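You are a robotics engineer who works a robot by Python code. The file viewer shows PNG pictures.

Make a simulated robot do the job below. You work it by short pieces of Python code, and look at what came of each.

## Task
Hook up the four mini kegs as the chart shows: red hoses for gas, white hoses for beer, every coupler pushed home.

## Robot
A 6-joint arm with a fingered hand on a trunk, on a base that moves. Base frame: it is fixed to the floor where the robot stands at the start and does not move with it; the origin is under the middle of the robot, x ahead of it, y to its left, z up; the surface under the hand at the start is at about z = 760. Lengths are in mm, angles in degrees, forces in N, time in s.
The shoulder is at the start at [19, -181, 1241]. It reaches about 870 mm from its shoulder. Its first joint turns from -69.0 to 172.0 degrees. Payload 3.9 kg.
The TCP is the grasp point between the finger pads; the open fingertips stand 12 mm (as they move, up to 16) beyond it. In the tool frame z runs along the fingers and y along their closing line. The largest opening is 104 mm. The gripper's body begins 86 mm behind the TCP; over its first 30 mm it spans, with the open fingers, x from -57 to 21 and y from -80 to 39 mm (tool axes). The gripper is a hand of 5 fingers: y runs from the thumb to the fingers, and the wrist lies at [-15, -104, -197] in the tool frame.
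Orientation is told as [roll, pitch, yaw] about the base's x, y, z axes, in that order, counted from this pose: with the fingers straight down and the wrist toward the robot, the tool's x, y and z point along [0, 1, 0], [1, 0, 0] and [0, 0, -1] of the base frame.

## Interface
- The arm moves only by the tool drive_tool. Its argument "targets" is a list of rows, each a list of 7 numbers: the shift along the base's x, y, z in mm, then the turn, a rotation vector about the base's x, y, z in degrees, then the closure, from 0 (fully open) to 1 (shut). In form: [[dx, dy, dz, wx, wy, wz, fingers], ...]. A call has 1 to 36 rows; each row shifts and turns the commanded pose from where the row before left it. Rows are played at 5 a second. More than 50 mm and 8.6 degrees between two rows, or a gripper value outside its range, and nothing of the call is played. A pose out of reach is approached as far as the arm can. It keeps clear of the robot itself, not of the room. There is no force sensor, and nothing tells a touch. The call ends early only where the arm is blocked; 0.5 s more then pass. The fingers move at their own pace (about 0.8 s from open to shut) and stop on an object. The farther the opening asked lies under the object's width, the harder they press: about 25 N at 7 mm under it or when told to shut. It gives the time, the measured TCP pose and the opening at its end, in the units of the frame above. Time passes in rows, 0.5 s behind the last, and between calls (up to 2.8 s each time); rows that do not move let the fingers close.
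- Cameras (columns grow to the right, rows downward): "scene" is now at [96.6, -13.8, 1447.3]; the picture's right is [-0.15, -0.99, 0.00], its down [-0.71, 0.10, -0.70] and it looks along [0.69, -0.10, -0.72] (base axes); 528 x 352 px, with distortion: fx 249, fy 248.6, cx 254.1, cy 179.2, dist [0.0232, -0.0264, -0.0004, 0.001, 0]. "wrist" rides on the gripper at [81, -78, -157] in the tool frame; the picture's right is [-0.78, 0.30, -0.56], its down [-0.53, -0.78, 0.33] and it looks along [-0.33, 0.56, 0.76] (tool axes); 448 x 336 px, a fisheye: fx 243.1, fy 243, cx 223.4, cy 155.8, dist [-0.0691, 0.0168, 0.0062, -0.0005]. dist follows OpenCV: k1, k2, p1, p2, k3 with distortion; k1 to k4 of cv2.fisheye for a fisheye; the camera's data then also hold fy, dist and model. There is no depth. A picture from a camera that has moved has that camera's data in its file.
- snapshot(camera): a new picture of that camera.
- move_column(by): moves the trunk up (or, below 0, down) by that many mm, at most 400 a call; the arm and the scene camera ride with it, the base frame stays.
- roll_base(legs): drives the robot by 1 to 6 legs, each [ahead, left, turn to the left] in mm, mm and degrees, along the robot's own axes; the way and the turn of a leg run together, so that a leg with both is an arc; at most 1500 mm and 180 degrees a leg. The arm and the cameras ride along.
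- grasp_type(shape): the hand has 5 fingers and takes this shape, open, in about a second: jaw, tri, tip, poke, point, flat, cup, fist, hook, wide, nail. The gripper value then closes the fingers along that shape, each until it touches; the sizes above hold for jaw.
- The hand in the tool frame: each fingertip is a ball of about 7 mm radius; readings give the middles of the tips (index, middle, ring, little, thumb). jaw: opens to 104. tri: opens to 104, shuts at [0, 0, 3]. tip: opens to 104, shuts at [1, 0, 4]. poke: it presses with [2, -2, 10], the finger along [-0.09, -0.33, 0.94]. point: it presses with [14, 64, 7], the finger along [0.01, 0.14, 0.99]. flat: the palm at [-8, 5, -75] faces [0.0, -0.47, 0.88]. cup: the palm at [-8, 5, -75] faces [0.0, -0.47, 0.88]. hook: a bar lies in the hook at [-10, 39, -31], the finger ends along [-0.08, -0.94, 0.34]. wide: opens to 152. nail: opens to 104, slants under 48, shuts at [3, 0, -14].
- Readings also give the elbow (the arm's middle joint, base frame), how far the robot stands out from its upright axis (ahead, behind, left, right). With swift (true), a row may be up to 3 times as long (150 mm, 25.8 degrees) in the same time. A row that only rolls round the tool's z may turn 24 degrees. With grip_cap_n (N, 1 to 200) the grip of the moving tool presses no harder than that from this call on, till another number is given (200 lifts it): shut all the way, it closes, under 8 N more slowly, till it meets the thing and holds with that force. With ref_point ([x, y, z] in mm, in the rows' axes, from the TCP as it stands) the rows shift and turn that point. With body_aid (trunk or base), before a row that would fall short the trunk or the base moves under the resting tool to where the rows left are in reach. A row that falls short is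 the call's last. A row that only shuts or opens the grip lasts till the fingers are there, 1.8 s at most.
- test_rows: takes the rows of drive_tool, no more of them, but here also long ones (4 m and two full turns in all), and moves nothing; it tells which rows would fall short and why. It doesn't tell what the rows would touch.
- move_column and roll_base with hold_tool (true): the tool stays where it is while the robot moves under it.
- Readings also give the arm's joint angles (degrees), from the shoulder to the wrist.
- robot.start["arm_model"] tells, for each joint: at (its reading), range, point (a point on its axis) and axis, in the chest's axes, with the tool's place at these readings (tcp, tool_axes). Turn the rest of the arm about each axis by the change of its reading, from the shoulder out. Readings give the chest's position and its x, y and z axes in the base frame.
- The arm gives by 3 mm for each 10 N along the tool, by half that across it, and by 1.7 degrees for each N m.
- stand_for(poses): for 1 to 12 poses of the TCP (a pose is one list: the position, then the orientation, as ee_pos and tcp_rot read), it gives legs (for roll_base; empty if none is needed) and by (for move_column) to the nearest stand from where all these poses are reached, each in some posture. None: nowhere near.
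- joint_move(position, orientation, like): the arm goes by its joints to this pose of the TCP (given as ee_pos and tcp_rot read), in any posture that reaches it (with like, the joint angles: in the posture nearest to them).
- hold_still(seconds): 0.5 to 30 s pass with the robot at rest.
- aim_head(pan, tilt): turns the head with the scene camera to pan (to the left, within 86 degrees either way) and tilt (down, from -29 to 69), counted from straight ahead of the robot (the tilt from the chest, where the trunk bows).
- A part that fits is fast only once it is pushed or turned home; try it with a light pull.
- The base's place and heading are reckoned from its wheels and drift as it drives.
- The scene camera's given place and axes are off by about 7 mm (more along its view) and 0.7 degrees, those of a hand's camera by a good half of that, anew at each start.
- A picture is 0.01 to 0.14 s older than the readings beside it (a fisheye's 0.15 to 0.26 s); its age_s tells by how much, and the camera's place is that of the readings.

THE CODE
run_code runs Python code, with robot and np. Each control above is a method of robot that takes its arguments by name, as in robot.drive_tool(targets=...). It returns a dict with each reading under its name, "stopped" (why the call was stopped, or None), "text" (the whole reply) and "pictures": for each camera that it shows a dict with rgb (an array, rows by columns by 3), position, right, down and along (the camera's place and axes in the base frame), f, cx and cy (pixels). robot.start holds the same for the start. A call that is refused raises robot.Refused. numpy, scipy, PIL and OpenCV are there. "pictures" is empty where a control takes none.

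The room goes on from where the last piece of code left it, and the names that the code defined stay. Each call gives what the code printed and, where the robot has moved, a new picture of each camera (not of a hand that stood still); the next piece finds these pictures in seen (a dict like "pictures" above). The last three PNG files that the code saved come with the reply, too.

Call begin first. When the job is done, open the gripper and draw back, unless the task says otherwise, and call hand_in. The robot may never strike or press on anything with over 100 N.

Request:
begin()

```text
The code runs in /workdir/runs/start0.
clock: 0.0
ee_pos: [605.3, 83.7, 1269.2]
tcp_rot: [0.0, 0.0, 0.1]
finger_gap: 103.6
shape: jaw
fingertips: [[5.8, 57.9, 3.3], [-11.7, 59.1, 4.1], [-27.7, 58.7, -0.4], [-42.5, 56.5, -19.1], [0.1, -59.5, 2.1]]
joint angles: [85.9, -22.4, 0.0, 62.4, 163.7, 110.8, -169.1]
elbow: [324.5, -53.5, 1236.8]
trunk travel left (down, up): [-345.0, 112.0]
robot x, y, heading: [2.0, 1.8, -0.1]
stands out: [681.0, 284.0, 284.0, 284.0]
chest position: [-18.1, -1.5, 1242.4]
chest axes: [[0.9993, 0.0, -0.0364], [0.0, 1.0, 0.0007], [0.0364, -0.0007, 0.9993]]
head pan, tilt: [-8.4, 43.6]
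at 0 s; pictures: scene, wrist
```

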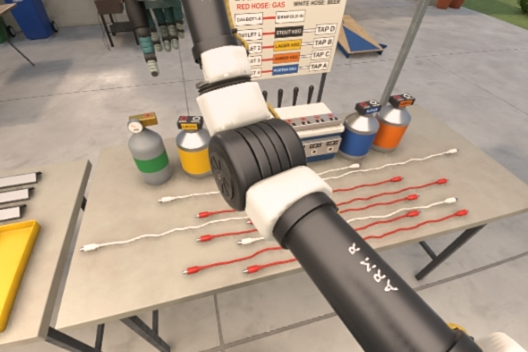

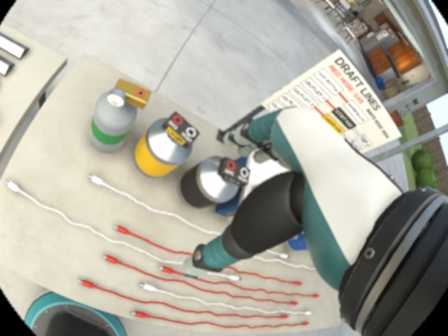

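```python
import numpy as np, cv2, json
from PIL import Image
s=robot.start
for k,v in s.items():
    if k!='pictures': print(k, v)
for c,p in s['pictures'].items():
    print(c,{k:v for k,v in p.items() if k!='rgb'})
    Image.fromarray(p['rgb']).resize((p['rgb'].shape[1]*3,p['rgb'].shape[0]*3),Image.LANCZOS).save(f'{c}0.png')
```

```text
stopped None
text clock: 0.0
ee_pos: [605.3, 83.7, 1269.2]
tcp_rot: [0.0, 0.0, 0.1]
finger_gap: 103.6
shape: jaw
fingertips: [[5.8, 57.9, 3.3], [-11.7, 59.1, 4.1], [-27.7, 58.7, -0.4], [-42.5, 56.5, -19.1], [0.1, -59.5, 2.1]]
joint angles: [85.9, -22.4, 0.0, 62.4, 163.7, 110.8, -169.1]
elbow: [324.5, -53.5, 1236.8]
trunk travel left (down, up): [-345.0, 112.0]
robot x, y, heading: [2.0, 1.8, -0.1]
stands out: [681.0, 284.0, 284.0, 284.0]
chest position: [-18.1, -1.5, 1242.4]
chest axes: [[0.9993, 0.0, -0.0364], [0.0, 1.0, 0.0007], [0.0364, -0.0007, 0.9993]]
head pan, tilt: [-8.4, 43.6]
clock 0.0
ee_pos [605.3, 83.7, 1269.2]
tcp_rot [0.0, 0.0, 0.1]
finger_gap 103.6
shape jaw
fingertips [[5.8, 57.9, 3.3], [-11.7, 59.1, 4.1], [-27.7, 58.7, -0.4], [-42.5, 56.5, -19.1], [0.1, -59.5, 2.1]]
joint angles [85.9, -22.4, 0.0, 62.4, 163.7, 110.8, -169.1]
elbow [324.5, -53.5, 1236.8]
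trunk travel left (down, up) [-345.0, 112.0]
robot x, y, heading [2.0, 1.8, -0.1]
stands out [681.0, 284.0, 284.0, 284.0]
chest position [-18.1, -1.5, 1242.4]
chest axes [[0.9993, 0.0, -0.0364], [0.0, 1.0, 0.0007], [0.0364, -0.0007, 0.9993]]
head pan, tilt [-8.4, 43.6]
arm_model {'at': [85.92, -22.45, 0.0, 62.45, 163.73, 110.78, -169.13], 'range': [[-66.0, 170.0], [-23.0, 147.0], [0.0, 0.0], [2.0, 144.0], [-164.0, 164.0], [-115.0, 115.0], [-172.0, 172.0]], 'point': [[37.4, -110.8, 1.1], [37.4, -180.5, 1.1], [129.0, -142.6, -5.2], [344.6, -54.1, 9.7], [415.4, -26.8, 77.1], [506.9, 70.3, 245.9], [541.7, 70.2, 203.2]], 'axis': [[0.0, -1.0, 0.0007], [-0.0691, -0.0007, -0.9976], [0.0, 0.0, 0.0], [0.3809, -0.9243, -0.0258], [0.4877, 0.1772, 0.8548], [-0.1456, 0.982, -0.1205], [0.6317, -0.0014, -0.7752]], 'slides': [False, False, False, False, False, False, False], 'tcp': [618.8, 85.0, 52.7], 'tool_axes': [[0.0006, 1.0, -0.0013], [0.9993, -0.0006, 0.0379], [0.0379, -0.0013, -0.9993]]}
scene {'position': array([  96.6,  -13.8, 1447.3]), 'right': array([-0.1452, -0.9894,  0.0046]), 'down': array([-0.708 ,  0.1006, -0.699 ]), 'along': array([ 0.6912, -0.1048, -0.7151]), 'f': 249.0, 'cx': 254.1, 'cy': 179.2, 'fy': 248.6, 'dist': array([ 0.0232, -0.0264, -0.0004,  0.001 ,  0.    ]), 'model': 'radial', 'age_s': 0.047}
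wrist {'position': array([ 525.5,  163.9, 1428.9]), 'right': array([ 0.2952, -0.777 ,  0.556 ]), 'down': array([-0.7782, -0.5332, -0.3319]), 'along': array([ 0.5543, -0.3348, -0.762 ]), 'f': 243.1, 'cx': 223.4, 'cy': 155.8, 'fy': 243.0, 'dist': array([-0.0691,  0.0168,  0.0062, -0.0005]), 'model': 'fisheye', 'age_s': 0.192}
at 0 s; pictures: scene0.png, wrist0.png
```

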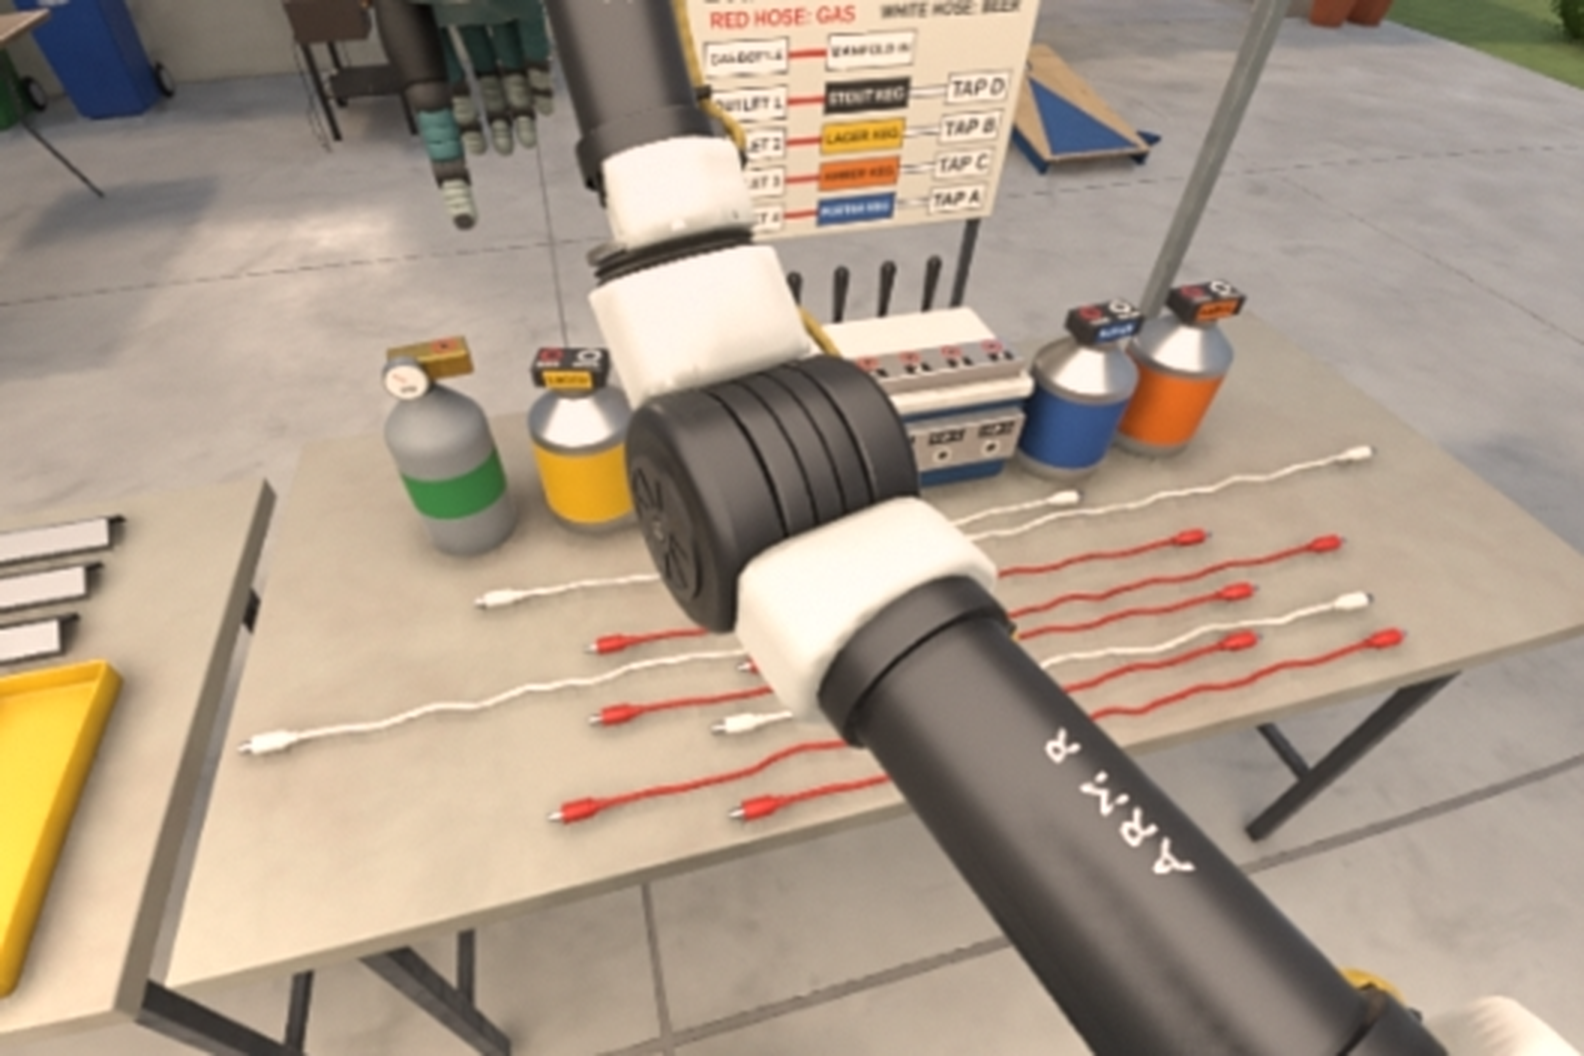

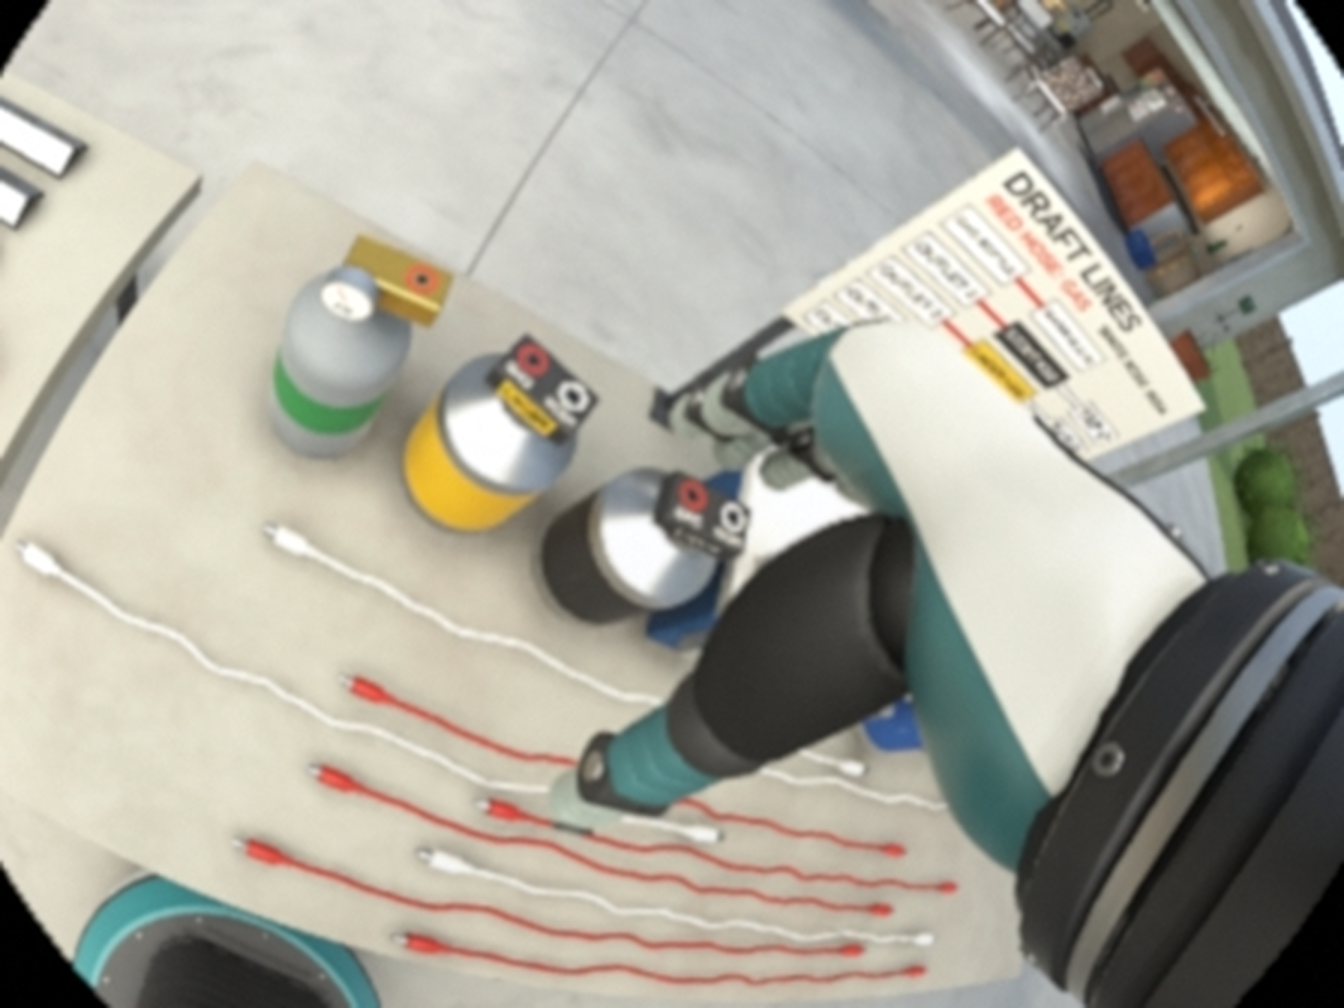

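```python
import time
from scipy.spatial.transform import Rotation as Rot
R0=np.array([[0,1,0],[1,0,0],[0,0,-1.]]).T
def rpy2R(r): return Rot.from_euler('xyz',r,degrees=True).as_matrix()@R0
def R2rpy(R): return Rot.from_matrix(R@R0.T).as_euler('xyz',degrees=True)
def proj(p,P):
    P=np.atleast_2d(np.array(P,float))
    M=np.array([p['right'],p['down'],p['along']])
    X=(P-p['position'])@M.T
    K=np.array([[p['f'],0,p['cx']],[0,p.get('fy',p['f']),p['cy']],[0,0,1]])
    if p['model']=='fisheye':
        r=np.hypot(X[:,0],X[:,1]); th=np.arctan2(r,X[:,2]); k=p['dist']
        td=th*(1+k[0]*th**2+k[1]*th**4+k[2]*th**6+k[3]*th**8)
        sc=td/np.maximum(r,1e-9)
        return np.c_[K[0,0]*X[:,0]*sc+K[0,2],K[1,1]*X[:,1]*sc+K[1,2]]
    uv,_=cv2.projectPoints(X,np.zeros(3),np.zeros(3),K,np.array(p['dist']))
    return uv[:,0]
def ray(p,uv):
    uv=np.atleast_2d(np.array(uv,float))
    M=np.array([p['right'],p['down'],p['along']])
    K=np.array([[p['f'],0,p['cx']],[0,p.get('fy',p['f']),p['cy']],[0,0,1]])
    if p['model']=='fisheye':
        x=(uv[:,0]-K[0,2])/K[0,0]; y=(uv[:,1]-K[1,2])/K[1,1]; td=np.hypot(x,y); th=td.copy(); k=p['dist']
        for i in range(20):
            f=th*(1+k[0]*th**2+k[1]*th**4+k[2]*th**6+k[3]*th**8)-td
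            df=1+3*k[0]*th**2+5*k[1]*th**4+7*k[2]*th**6+9*k[3]*th**8
            th-=f/df
        s=np.sin(th)/np.maximum(td,1e-9)
        d=np.c_[x*s,y*s,np.cos(th)]
    else:
        n=cv2.undistortPoints(uv[:,None,:],K,np.array(p['dist']))[:,0]
        d=np.c_[n,np.ones(len(n))]
    d=d@M
    return d/np.linalg.norm(d,axis=1)[:,None]
def onz(p,uv,z):
    d=ray(p,uv); t=(z-p['position'][2])/d[:,2]
    return p['position']+d*t[:,None]
def tri(obs):
    A=np.zeros((3,3));b=np.zeros(3)
    for p,uv in obs:
        d=ray(p,uv)[0]; M=np.eye(3)-np.outer(d,d); A+=M; b+=M@p['position']
    X=np.linalg.solve(A,b)
    return X,[np.round(proj(p,X)[0]-np.array(uv),1) for p,uv in obs]
def show(p,name,box=None,sc=3,grid=True,pts=None):
    im=p['rgb'] if isinstance(p,dict) else p
    if box is None: box=(0,0,im.shape[1],im.shape[0])
    x0,y0,x1,y1=[int(round(b)) for b in box]
    x0=max(x0,0);y0=max(y0,0);x1=min(x1,im.shape[1]);y1=min(y1,im.shape[0])
    c=cv2.resize(im[y0:y1,x0:x1],None,fx=sc,fy=sc,interpolation=cv2.INTER_CUBIC).copy()
    if grid:
        st=50 if sc<4 else (20 if sc<7 else 10)
        for x in range((x0//st+1)*st,x1,st):
            X=int((x-x0+.5)*sc); cv2.line(c,(X,0),(X,8),(0,255,255),1); cv2.putText(c,str(x),(X-12,20),0,.4,(0,255,255),1)
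        for y in range((y0//st+1)*st,y1,st):
            Y=int((y-y0+.5)*sc); cv2.line(c,(0,Y),(8,Y),(0,255,255),1); cv2.putText(c,str(y),(10,Y+4),0,.4,(0,255,255),1)
    if pts is not None:
        for u,v in pts:
            cv2.drawMarker(c,(int((u-x0+.5)*sc),int((v-y0+.5)*sc)),(0,255,0),cv2.MARKER_CROSS,9,1)
    if name: Image.fromarray(c).save(name+'.png')
    return c
S=dict(robot.start); G=0.0
def upd(r):
    global S
    S=r; return r
def brief(r=None):
    r=r or S
    print({k:r.get(k) for k in ['stopped','clock','ee_pos','tcp_rot','finger_gap','joint angles','elbow']})
def rows_to(P0,Ra,P1,Rb,g0,g1,step=40,ang=7):
    d=np.array(P1,float)-np.array(P0,float); w=Rot.from_matrix(Rb@Ra.T).as_rotvec(degrees=True)
    n=int(max(1,np.ceil(np.linalg.norm(d)/step),np.ceil(np.linalg.norm(w)/ang)))
    return [list(d/n)+list(w/n)+[g0+(g1-g0)*(i+1)/n] for i in range(n)]
print(robot.test_rows(targets=[[-255,-500,-100,0,0,0,0]])['text'])
print(robot.test_rows(targets=[[-255,-550,-150,0,0,45,0]])['text'])
```

```text
would fall short: row 1 (row 1: joint 4, 5, 6 at its end (1 is at the shoulder); short by 542.0 mm and 0.0 degrees; the last pose is in reach with the trunk moved by -150.0 mm; with body_aid the robot looks for a place from which the rows are in reach)
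fingertips at the last pose, as now bent (base frame): [[406.0, -410.0, 1168.0], [407.0, -427.0, 1167.0], [407.0, -444.0, 1171.0], [405.0, -459.0, 1190.0], [289.0, -416.0, 1169.0]]
would fall short: row 1 (row 1: joint 2, 4, 5, 6 at its end (1 is at the shoulder); short by 603.0 mm and 45.0 degrees; the last pose is in reach with the trunk moved by -200.0 mm; with body_aid the robot looks for a place from which the rows are in reach)
fingertips at the last pose, as now bent (base frame): [[385.0, -421.0, 1118.0], [398.0, -432.0, 1117.0], [410.0, -444.0, 1121.0], [419.0, -456.0, 1140.0], [306.0, -508.0, 1119.0]]
at 0 s; pictures: scene, wrist
```

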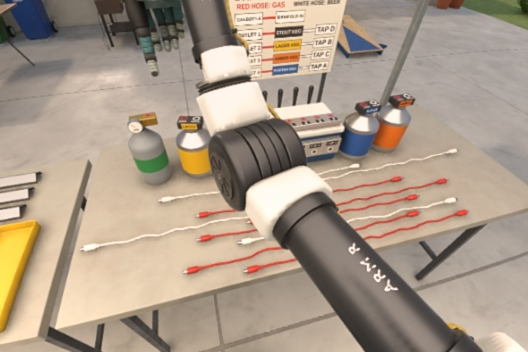

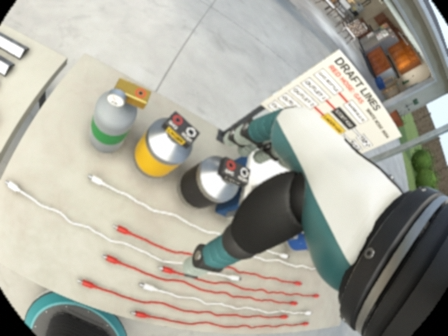

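```python
from scipy.optimize import least_squares
AM=robot.start['arm_model']
AT=np.array(AM['at']);RG=np.array(AM['range']);PT=np.array(AM['point']);AX=np.array(AM['axis'])
TA=np.array(AM['tool_axes']).T; TC=np.array(AM['tcp'])
JI=[0,1,3,4,5,6]
def rodr(a,th):
    a=a/np.linalg.norm(a);K=np.array([[0,-a[2],a[1]],[a[2],0,-a[0]],[-a[1],a[0],0]])
    return np.eye(3)+np.sin(th)*K+(1-np.cos(th))*K@K
def fk_chest(q,all=False):
    R=np.eye(3);t=np.zeros(3);pts=[]
    for i in JI:
        pts.append(R@PT[i]+t)
        Ri=rodr(AX[i],np.radians(q[i]-AT[i])); ti=PT[i]-Ri@PT[i]
        t=R@ti+t; R=R@Ri
    if all: return R@TC+t,R@TA,pts
    return R@TC+t,R@TA
def chest(s=None):
    s=s or S
    return np.array(s['chest position']),np.array(s['chest axes']).T
def fk(q,ch=None,all=False):
    c,C=ch or chest(); o=fk_chest(q,True)
    if all: return c+C@o[0],C@o[1],[c+C@p for p in o[2]]
    return c+C@o[0],C@o[1]
def ik1(P,R,q0,ch=None):
    ch=ch or chest()
    def f(x):
        q=np.zeros(7);q[JI]=x
        p,r=fk(q,ch)
        return np.r_[p-P,200*Rot.from_matrix(r@R.T).as_rotvec()]
    x0=np.clip(np.array(q0,float)[JI],RG[JI,0]+.01,RG[JI,1]-.01)
    o=least_squares(f,x0,bounds=(RG[JI,0],RG[JI,1]),max_nfev=60,xtol=1e-5,ftol=1e-6)
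    q=np.zeros(7);q[JI]=o.x
    return q,np.linalg.norm(o.fun)
def ik(P,R,ch=None,n=14,seed=0):
    rs=np.random.RandomState(seed);out=[]
    for i in range(n):
        q0=RG[:,0]+rs.rand(7)*(RG[:,1]-RG[:,0])
        q,e=ik1(np.array(P,float),R,q0,ch)
        if e<1 and not any(np.abs(q-o).max()<2 for o in out): out.append(q)
    return out
print(fk(S['joint angles'],all=True))
print(fk_chest(np.zeros(7),True))
for P,r in [([350,-450,1100],[0,0,0]),([400,-400,1000],[0,0,0]),([400,-400,1000],[0,0,45]),([400,-400,1000],[0,0,90]),([400,-200,800],[0,0,0]),([400,-200,800],[0,0,90]),([500,-200,1000],[0,0,0]),([600,-200,1000],[0,-60,0]),([300,-550,1100],[0,-40,0])]:
    t=time.time();print(P,r,[np.round(q).tolist() for q in ik(P,rpy2R(r))],round(time.time()-t,1))
```

```text
(array([ 602.43858516,   82.88725443, 1272.05846277]), array([[ 2.27943337e-03,  9.99978637e-01,  9.22490477e-05],
       [ 9.99998057e-01, -2.35463246e-03, -1.03337301e-03],
       [-1.05443906e-03,  9.38744511e-05, -9.99981726e-01]]), [array([  19.31386, -112.30077, 1242.06031]), array([  19.31384298, -182.00077   , 1242.01152062]), array([ 326.72052005,  -55.873756  , 1239.39298499]), array([ 400.02182894,  -28.654536  , 1304.09160905]), array([ 497.90110462,   68.3180188 , 1469.33951619]), array([ 531.06051057,   68.17157207, 1425.35602675])])
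(array([   3.74266661, -227.7214173 , -853.39538655]), array([[ 1.23165054e-04,  7.99872366e-01, -6.00200930e-01],
       [ 1.00000073e+00, -6.02380309e-04, -5.09513143e-04],
       [-7.56704035e-04, -6.00200879e-01, -7.99873223e-01]]), [array([  37.4, -110.8,    1.1]), array([  37.35133366, -180.49996828,    1.14531861]), array([  67.92657847, -180.71958458, -329.74418889]), array([  38.21142066, -180.78895367, -426.78899599]), array([  38.57350207, -242.62311294, -632.87273054]), array([  38.69050331, -242.64243318, -687.95744654])])
[350, -450, 1100] [0, 0, 0] [] 1.5
[400, -400, 1000] [0, 0, 0] [] 0.9
[400, -400, 1000] [0, 0, 45] [] 0.9
[400, -400, 1000] [0, 0, 90] [[30.0, 55.0, 0.0, 72.0, -92.0, 113.0, 88.0], [26.0, 60.0, 0.0, 97.0, 102.0, -108.0, -67.0]] 1.0
[400, -200, 800] [0, 0, 0] [[-5.0, 25.0, 0.0, 117.0, -161.0, 71.0, -168.0], [-5.0, -8.0, 0.0, 120.0, -6.0, -75.0, -4.0]] 0.8
[400, -200, 800] [0, 0, 90] [[14.0, 25.0, 0.0, 83.0, -118.0, 97.0, 91.0], [13.0, 15.0, 0.0, 104.0, 55.0, -107.0, -72.0]] 0.9
[500, -200, 1000] [0, 0, 0] [[30.0, -7.0, 0.0, 117.0, -8.0, -108.0, -4.0], [30.0, 23.0, 0.0, 114.0, -156.0, 103.0, -171.0]] 1.0
[600, -200, 1000] [0, -60, 0] [[9.0, -6.0, 0.0, 107.0, 0.0, -17.0, -6.0]] 1.1
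[300, -550, 1100] [0, -40, 0] [] 2.1
at 0 s; pictures: none, as the robot has not moved
```

```python
ps=robot.start['pictures']['scene'];pw=robot.start['pictures']['wrist']
f3=lambda *a:np.array(a)/3-.33
for n,a,b in [('gas port',(444,346),(421,278)),('lager gas',(551,356),(533,359)),('lager beer',(589,357),(572,397)),('white1 tip',(476,602),(268,526)),('white2 tip',(240,749),(20,546)),('red tip',(552,819),(236,845)),('red tip R',(1404,635),(925,971)),('chart lager',(862,135),(1000,372))]:
    print(n,tri([(ps,f3(*a)),(pw,f3(*b))]))
for n,a in [('table fl',(165,985)),('table fr',(1584,625)),('table bl',(303,438)),('blue base',(1060,478)),('orange base',(1150,455)),('box fr',(1003,475)),('post',(1150,310))]:
    print(n,onz(ps,f3(*a),760).round())
```

```text
gas port (array([ 830.89740146,  213.23957084, 1026.04574299]), [array([ 0.4, -0.2]), array([-0.6, -0.1])])
lager gas (array([853.04490296, 111.04241353, 992.36643186]), [array([ 0.4, -0.3]), array([-0.7, -0. ])])
lager beer (array([845.1980235 ,  69.84872462, 992.01296733]), [array([ 0.2, -0.2]), array([-0.4,  0. ])])
white1 tip (array([693.87779983, 229.58885587, 773.67431631]), [array([ 0.9, -0.4]), array([-1. , -0.2])])
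white2 tip (array([534.65048685, 434.23322595, 772.83886078]), [array([ 2. , -0.5]), array([-1.5, -0.5])])
red tip (array([419.76356868, 130.20796279, 771.90099006]), [array([ 0.9, -0.5]), array([-0.9, -0.1])])
red tip R (array([ 504.60860282, -816.3068361 ,  760.55949932]), [array([ 0., -0.]), array([-0.,  0.])])
chart lager (array([1095.92473015, -286.9788881 , 1124.09959011]), [array([-0.3,  0.6]), array([ 0.7, -0.2])])
table fl [[327. 441. 760.]]
table fr [[  485. -1046.   760.]]
table bl [[1061.  525.  760.]]
blue base [[ 820. -541.  760.]]
orange base [[ 849. -691.  760.]]
box fr [[ 837. -465.  760.]]
post [[1241. -899.  760.]]
at 0 s; pictures: none, as the robot has not moved
```

```python
for q in [[0,50,0,100,0,-20,0],[-10,40,0,120,0,0,0],[-20,30,0,130,0,0,0],[10,70,0,70,-90,90,90],[0,70,0,70,-90,60,90],[-30,20,0,140,0,0,0]]:
    p,r,pts=fk(q,all=True);print(q,p.round(),R2rpy(r).round(),[x.round() for x in pts[2:]])
```

```text
[0, 50, 0, 100, 0, -20, 0] [ 556. -504. 1014.] [-57. -24.  35.] [array([  42., -436., 1028.]), array([ 142., -445., 1017.]), array([ 347., -457., 1080.]), array([ 402., -465., 1072.])]
[-10, 40, 0, 120, 0, 0, 0] [ 510. -298. 1070.] [-65. -46.  67.] [array([  -4., -395.,  988.]), array([  96., -380.,  984.]), array([ 296., -361., 1063.]), array([ 347., -344., 1074.])]
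[-20, 30, 0, 130, 0, 0, 0] [ 452. -245. 1051.] [-54. -55.  61.] [array([ -60., -347.,  965.]), array([  39., -328.,  962.]), array([ 240., -315., 1038.]), array([ 291., -297., 1050.])]
[10, 70, 0, 70, -90, 90, 90] [ 365. -513.  932.] [-1. 16. 71.] [array([  65., -493., 1134.]), array([ 148., -551., 1125.]), array([ 361., -562., 1151.]), array([ 368., -544., 1099.])]
[0, 70, 0, 70, -90, 60, 90] [ 412. -557.  881.] [-21.  17.  55.] [array([  45., -493., 1128.]), array([ 125., -551., 1104.]), array([ 340., -562., 1093.]), array([ 364., -555., 1044.])]
[-30, 20, 0, 140, 0, 0, 0] [ 395. -216. 1058.] [-41. -64.  49.] [array([-120., -295.,  962.]), array([ -20., -276.,  961.]), array([ 182., -280., 1035.]), array([ 233., -266., 1050.])]
at 0 s; pictures: none, as the robot has not moved
```

```python
def jm(q):
    p,r=fk(q)
    return upd(robot.joint_move(position=[float(x) for x in p],orientation=[float(x) for x in R2rpy(r)],like=[float(x) for x in q]))
try:
    jm([10,80,0,70,-90,60,90][:0]+[25,75,0,65,-90,80,90]);brief()
except robot.Refused as e: print(e)
```

```text
{'stopped': None, 'clock': 8.2, 'ee_pos': [448.7, -580.8, 1060.5], 'tcp_rot': [-24.7, 11.1, 55.8], 'finger_gap': 104.1, 'joint angles': [24.1, 75.9, 0.0, 66.5, -89.1, 79.3, 91.0], 'elbow': [80.3, -501.8, 1175.7]}
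at 8 s; pictures: scene, wrist
```

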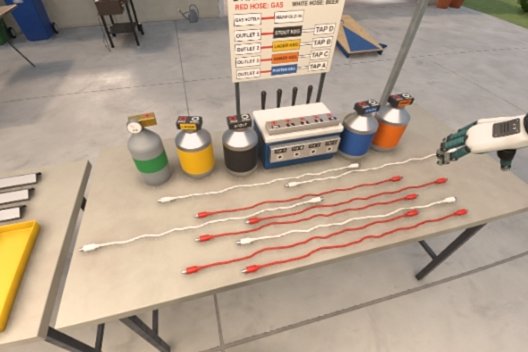

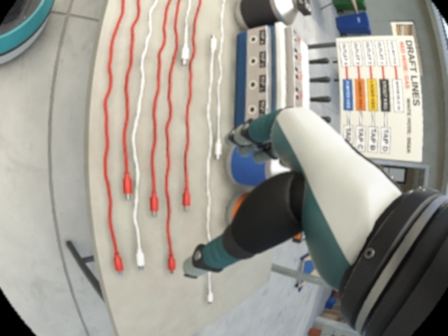

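```python
P1=dict(seen)
show(seen['scene'],'a',(60,70,480,290),4)
show(seen['scene'],'b',(220,0,420,180),7)
show(seen['wrist'],'c',None,3)
```

```text
at 8 s; pictures: a.png, b.png, c.png
```

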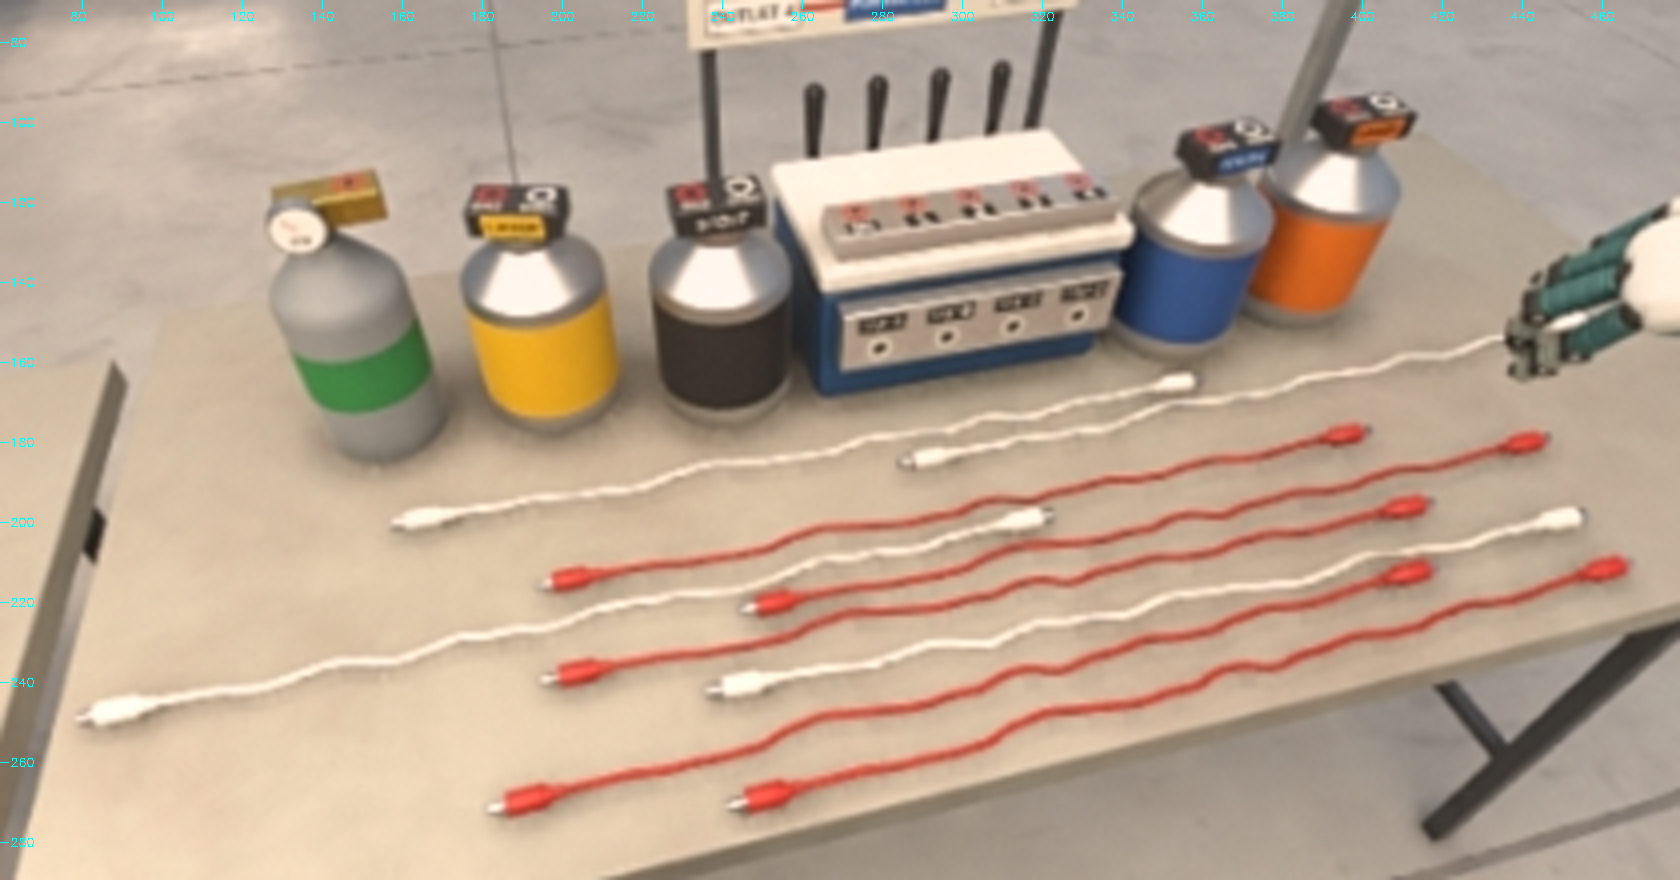

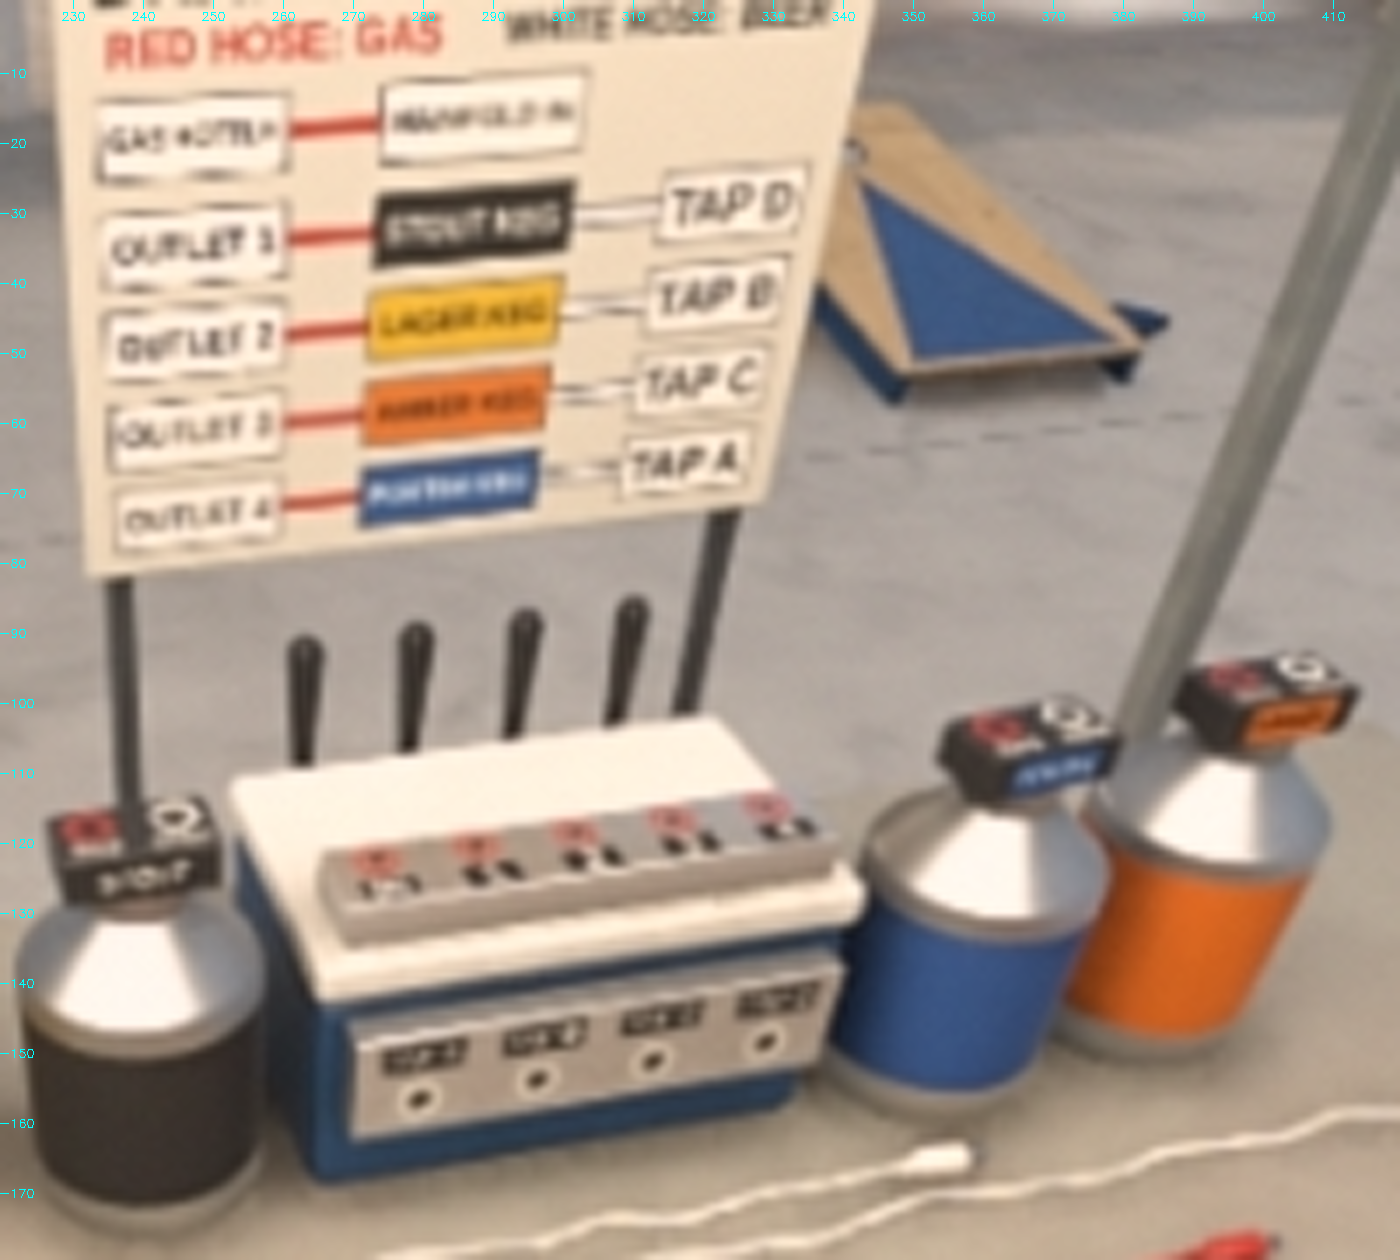

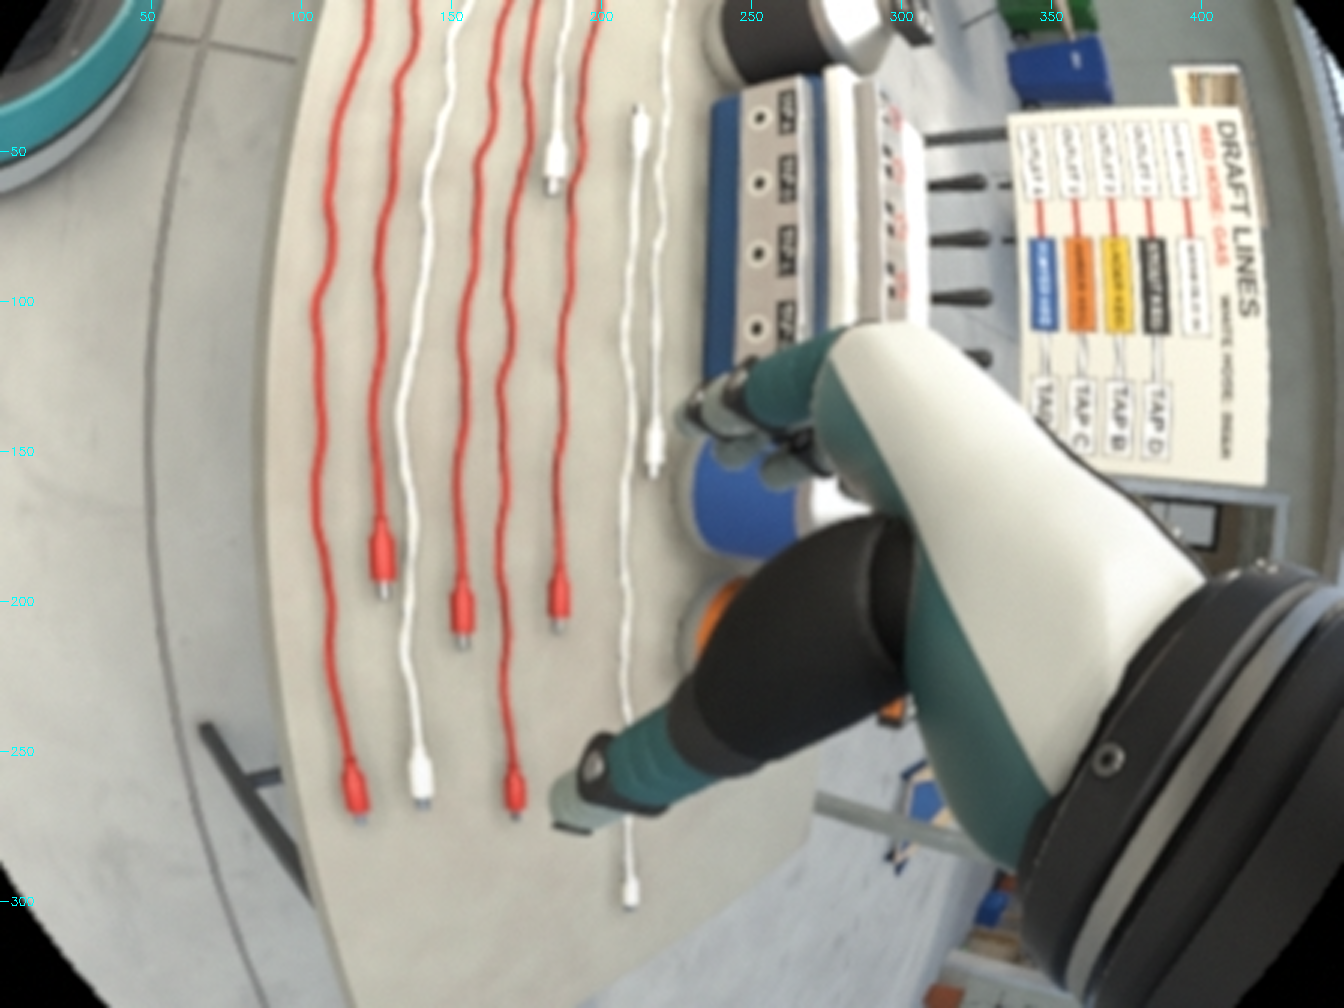

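```python
ps1=P1['scene'];pw1=P1['wrist']
fa=lambda x,y:np.array([60+x/4-.375,70+y/4-.375])
fb=lambda x,y:np.array([220+x/7-.43,y/7-.43])
H={'W1':[(392,526),(1200,381)],'W2':[(900,463),None],'R1':[(542,584),(1370,431)],'W3':[(78,719),(1053,516)],'R2':[(743,608),(1549,439)],'R3':[(541,680),(1432,503)],'W4':[(707,691),(1586,516)],'R4':[(488,809),(1433,569)],'R5':[(728,805),(1630,565)]}
for k,(a,b) in H.items():
    A=onz(ps1,fa(*a),768)[0]; B=onz(ps1,fa(*b) if b else f3(1373,451),768)[0]
    print(k,A.round(),B.round(),np.linalg.norm(A-B).round())
for n,a,b in [('tapA',(419,1098),(760,117)),('tapB',(537,1079),(760,183)),('tapC',(653,1060),(758,253)),('tapD',(765,1042),(756,328)),('IN',(376,860),(896,118)),('4',(765,806),(901,290))]:
    print(n,tri([(ps1,fb(*a)),(pw1,f3(*b))]))
for n,a,b in [('W1r',(1200,381),(654,478)),('W2l',(900,463),(639,103)),('R1r',(1370,431),(559,633)),('R5r',(1630,565),(361,824)),('R4r',(1433,569),(384,598))]:
    print(n,tri([(ps1,fa(*a)),(pw1,f3(*b))]))
for n,a,z in [('stoutG',(88,829),992),('stoutB',(174,818),992),('porterG',(997,727),992),('porterB',(1066,715),992),('amberG',(1236,677),992),('amberB',(1303,668),992)]:
    print(n,onz(ps1,fb(*a),z).round())
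```

```text
W1 [695. 234. 768.] [ 771. -549.  768.] 787.0
W2 [ 704. -224.  768.] [  800. -1004.   768.] 786.0
R1 [613. 103. 768.] [ 680. -678.  768.] 784.0
W3 [538. 443. 768.] [ 622. -343.  768.] 791.0
R2 [564. -60. 768.] [ 646. -840.  768.] 784.0
R3 [521. 102. 768.] [ 588. -682.  768.] 787.0
W4 [493. -23. 768.] [ 554. -808.  768.] 787.0
R4 [423. 137. 768.] [ 520. -639.  768.] 782.0
R5 [401. -29. 768.] [ 499. -807.  768.] 784.0
tapA (array([ 782.45661058, -216.22341915,  837.37329892]), [array([-0.1,  1.5]), array([1.9, 0.4])])
tapB (array([ 789.86905136, -282.94003986,  836.96532978]), [array([-0.1,  1.3]), array([1.8, 0.4])])
tapC (array([ 795.34467994, -349.30916921,  837.39330743]), [array([-0.1,  1.4]), array([2. , 0.4])])
tapD (array([ 802.44146499, -415.48840461,  836.84189102]), [array([-0.1,  1.3]), array([1.9, 0.5])])
IN (array([ 851.79382852, -200.16783207,  942.27664188]), [array([-0.2,  1.5]), array([1.8, 0.5])])
4 (array([ 814.49040063, -387.05955835,  972.02546162]), [array([-0.8,  3.4]), array([4.6, 1.5])])
W1r (array([ 773.15421927, -551.31167682,  762.56282249]), [array([-0. ,  0.6]), array([0.9, 0.2])])
W2l (array([ 699.16724266, -223.6634577 ,  765.47322729]), [array([0.1, 1.5]), array([2. , 0.3])])
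R1r (array([ 681.93110595, -681.80664247,  761.4937862 ]), [array([0.1, 0.8]), array([1.3, 0.1])])
R5r (array([ 502.70802105, -816.7376401 ,  759.48136519]), [array([0.3, 0.4]), array([ 0.7, -0.2])])
R4r (array([ 524.4396713 , -648.49140126,  756.93502111]), [array([0.3, 0.7]), array([ 1.1, -0.1])])
stoutG [[832. -53. 992.]]
stoutB [[836. -95. 992.]]
porterG [[ 860. -527.  992.]]
porterB [[ 866. -568.  992.]]
amberG [[ 891. -677.  992.]]
amberB [[ 896. -718.  992.]]
at 8 s; pictures: none, as the robot has not moved
```

```python
ims=[]
for sh in ['tri','tip','nail']:
    upd(robot.grasp_type(shape=sh)); print(sh,'open',S['fingertips'],S['finger_gap'])
    row=[]
    for g in [0.6,0.85]:
        upd(robot.drive_tool(targets=[[0,0,0,0,0,0,g]]*2)); print(sh,g,S['fingertips'],S['finger_gap'])
    row=[show(S['pictures']['wrist'],None,(130,80,400,300),2,False),show(S['pictures']['scene'],None,(418,100,528,188),5,False)]
    ims.append(np.hstack(row))
Image.fromarray(np.vstack(ims)).save('a.png')
```

```text
tri open [[8.3, 57.7, 2.6], [-9.0, 58.2, 3.8], [-25.3, -7.8, -52.7], [-36.7, -8.8, -56.3], [0.1, -59.5, 2.1]] 102.1
tri 0.6 [[8.9, 27.6, 4.3], [-8.6, 28.0, 4.0], [-25.7, -7.0, -54.6], [-35.9, -8.2, -62.1], [-0.3, -27.6, 3.0]] 41.9
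tri 0.85 [[8.0, 14.8, 3.4], [-9.4, 14.2, 4.6], [-25.7, -7.0, -54.6], [-37.1, -8.5, -62.2], [0.4, -16.6, 3.4]] 14.4
Traceback (most recent call last):
  File "code9", line 8, in <module>
    row=[show(S['pictures']['wrist'],None,(130,80,400,300),2,False),show(S['pictures']['scene'],None,(418,100,528,188),5,False)]
              ~~~~~~~~~~~~~^^^^^^^^^
KeyError: 'wrist'
at 12 s; pictures: scene, wrist
```

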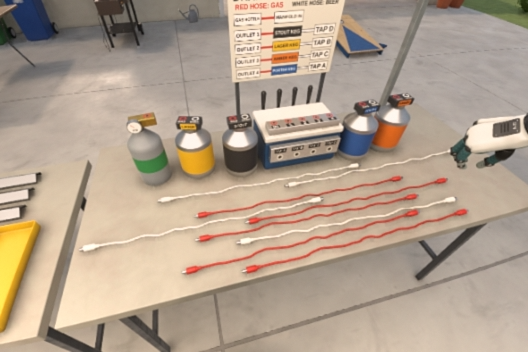

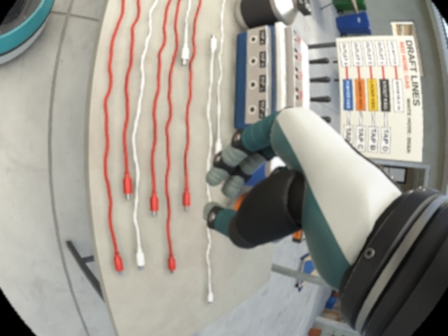

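```python
print(S['pictures'].keys())
def snap(c='wrist'):
    r=robot.snapshot(camera=c); p=r['pictures'][c]
    p=dict(p); p['S']={k:v for k,v in r.items() if k not in('pictures','text')}
    return p
ims=[]
for sh in ['tri','tip','nail']:
    if sh!='tri':
        upd(robot.grasp_type(shape=sh)); print(sh,'open',S['fingertips'],S['finger_gap'])
        for g in [0.6,0.85]:
            upd(robot.drive_tool(targets=[[0,0,0,0,0,0,g]]*2)); print(sh,g,S['fingertips'],S['finger_gap'])
    w=snap();s_=snap('scene')
    row=[show(w,None,(130,80,400,300),2,False),show(s_,None,(418,100,528,188),5,False)]
    ims.append(np.hstack(row))
Image.fromarray(np.vstack(ims)).save('a.png')
print(w['S'].keys())
```

```text
dict_keys([])
tip open [[0.5, 56.2, 2.5], [-8.0, -4.6, -43.9], [-25.7, -7.0, -54.6], [-37.1, -8.5, -62.2], [-0.6, -57.9, 2.2]] 95.8
tip 0.6 [[-0.1, 28.2, 4.1], [-8.9, -4.1, -47.2], [-25.7, -7.0, -54.6], [-35.7, -8.2, -60.6], [0.1, -28.5, 3.0]] 39.0
tip 0.85 [[0.6, 14.3, 3.5], [-8.9, -4.1, -47.2], [-25.7, -7.0, -54.6], [-37.1, -7.9, -62.0], [-0.5, -15.4, 2.5]] 14.0
nail open [[-0.1, 57.5, 1.8], [-8.9, -4.1, -47.2], [-25.7, -7.0, -54.6], [-37.1, -7.9, -62.0], [-0.3, -59.0, 2.2]] 90.1
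nail 0.6 [[0.8, 28.0, -13.9], [-8.9, -4.1, -47.2], [-25.7, -7.0, -54.6], [-37.1, -7.9, -62.0], [0.7, -28.8, -14.6]] 42.3
nail 0.85 [[2.9, 14.7, -13.5], [-8.9, -4.1, -47.2], [-25.7, -7.0, -54.6], [-37.1, -7.9, -62.0], [2.2, -16.0, -15.0]] 15.7
dict_keys(['stopped', 'taken'])
at 22 s; pictures: scene, wrist, a.png
```

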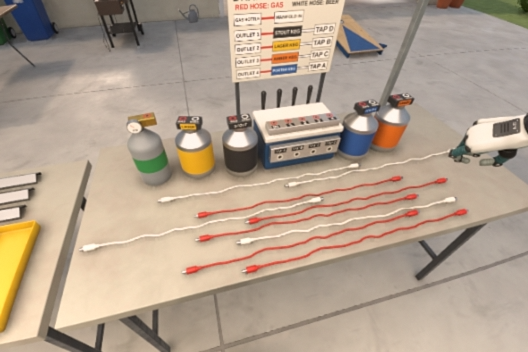

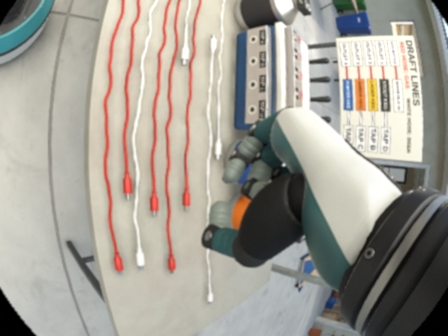

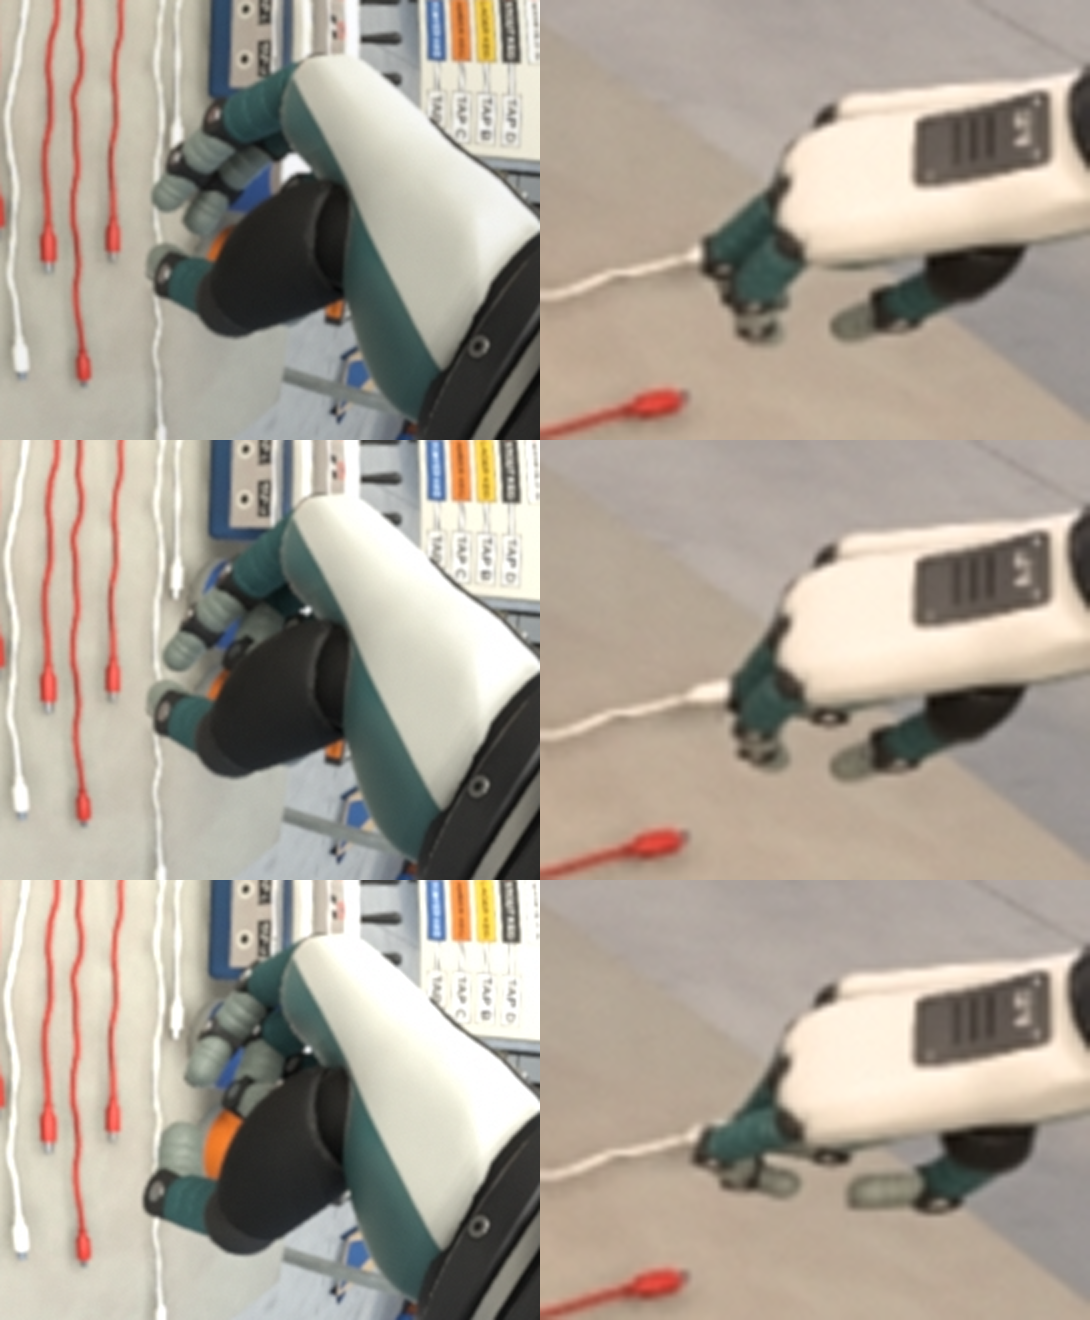

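```python
def Rins(head,theta):
    # tool orientation for upright insertion; coupler axis a=(cos t,0,sin t) points down; head = heading of tool z
    h=np.array([np.cos(np.radians(head)),np.sin(np.radians(head)),0]);dn=np.array([0,0,-1.]);t=np.radians(theta)
    x=np.cos(t)*dn-np.sin(t)*h; z=np.sin(t)*dn+np.cos(t)*h
    return np.c_[x,np.cross(z,x),z]
def Rpick(head,theta,roll=0):
    # coupler axis horizontal with heading head
    h=np.array([np.cos(np.radians(head)),np.sin(np.radians(head)),0]);dn=np.array([0,0,-1.]);t=np.radians(theta)
    x=np.cos(t)*h-np.sin(t)*dn; z=np.sin(t)*h+np.cos(t)*dn
    return rodr(h,np.radians(roll))@np.c_[x,np.cross(z,x),z]
c,C=chest();print(c,C)
ch=(c+np.array([130,0,0]),C)
for n,P,R in [('pickL',[520,70,772],Rpick(95,0)),('pickL30',[520,70,772],Rpick(95,30)),('pickL',[560,-90,772],Rpick(95,0)),('pickR',[560,-300,772],Rpick(-85,0)),('pickR30',[560,-300,772],Rpick(-85,30)),
  ('tap',[770,-280,837],Rpick(5,0)),('tap30',[770,-280,837],Rpick(5,30)),('tapL',[770,-80,837],Rpick(5,0)),('tap roll',[770,-280,837],Rpick(5,0,30)),('tap roll-',[770,-280,837],Rpick(5,0,-30)),
  ('ins',[850,-200,1020],Rins(0,0)),('ins30',[850,-200,1020],Rins(0,30)),('ins h30',[850,-200,1020],Rins(30,0)),('ins h-30',[850,-200,1020],Rins(-30,0)),('ins h60',[850,-200,1020],Rins(60,0))]:
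    for dz in [0,-150]:
        print(n,dz,[np.round(q).astype(int).tolist() for q in ik(P,R,(ch[0]+[0,0,dz],C),n=10)])
```

```text
[ -19.    -5.6 1240.9] [[ 9.994e-01  0.000e+00  3.490e-02]
 [ 2.000e-04  1.000e+00 -4.600e-03]
 [-3.490e-02  4.600e-03  9.994e-01]]
pickL 0 []
pickL -150 []
pickL30 0 []
pickL30 -150 []
pickL 0 []
pickL -150 []
pickR 0 []
pickR -150 []
pickR30 0 []
pickR30 -150 []
tap 0 [[61, -5, 0, 18, -41, -80, 98]]
tap -150 [[63, -6, 0, 43, -41, -100, 81]]
tap30 0 [[33, -5, 0, 62, -44, -67, 105]]
tap30 -150 [[42, -7, 0, 77, -41, -86, 89]]
tapL 0 []
tapL -150 []
tap roll 0 []
tap roll -150 [[69, 4, 0, 40, -6, -106, 79]]
tap roll- 0 []
tap roll- -150 [[58, -11, 0, 32, -73, -94, 93], [55, -8, 0, 60, 106, 98, -112]]
ins 0 [[36, 14, 0, 57, -81, 44, 3], [34, 13, 0, 83, 74, -45, -143]]
ins -150 [[46, 18, 0, 70, -99, 49, 33], [44, 13, 0, 93, 59, -56, -120]]
ins30 0 [[48, 17, 0, 57, -114, 62, 50], [46, 10, 0, 79, 50, -70, -109]]
ins30 -150 [[62, 19, 0, 61, -121, 74, 65], [60, 10, 0, 82, 47, -83, -97]]
ins h30 0 []
ins h30 -150 [[68, 19, 0, 26, -83, 84, 3], [63, 21, 0, 56, 97, -82, -151]]
ins h-30 0 [[30, 7, 0, 73, -136, 15, 53], [30, -8, 0, 84, 9, -23, -105]]
ins h-30 -150 [[42, 10, 0, 89, -158, 39, 81], [41, -9, 0, 94, 2, -44, -98]]
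ins h60 0 []
ins h60 -150 []
at 22 s; pictures: none, as the robot has not moved
```

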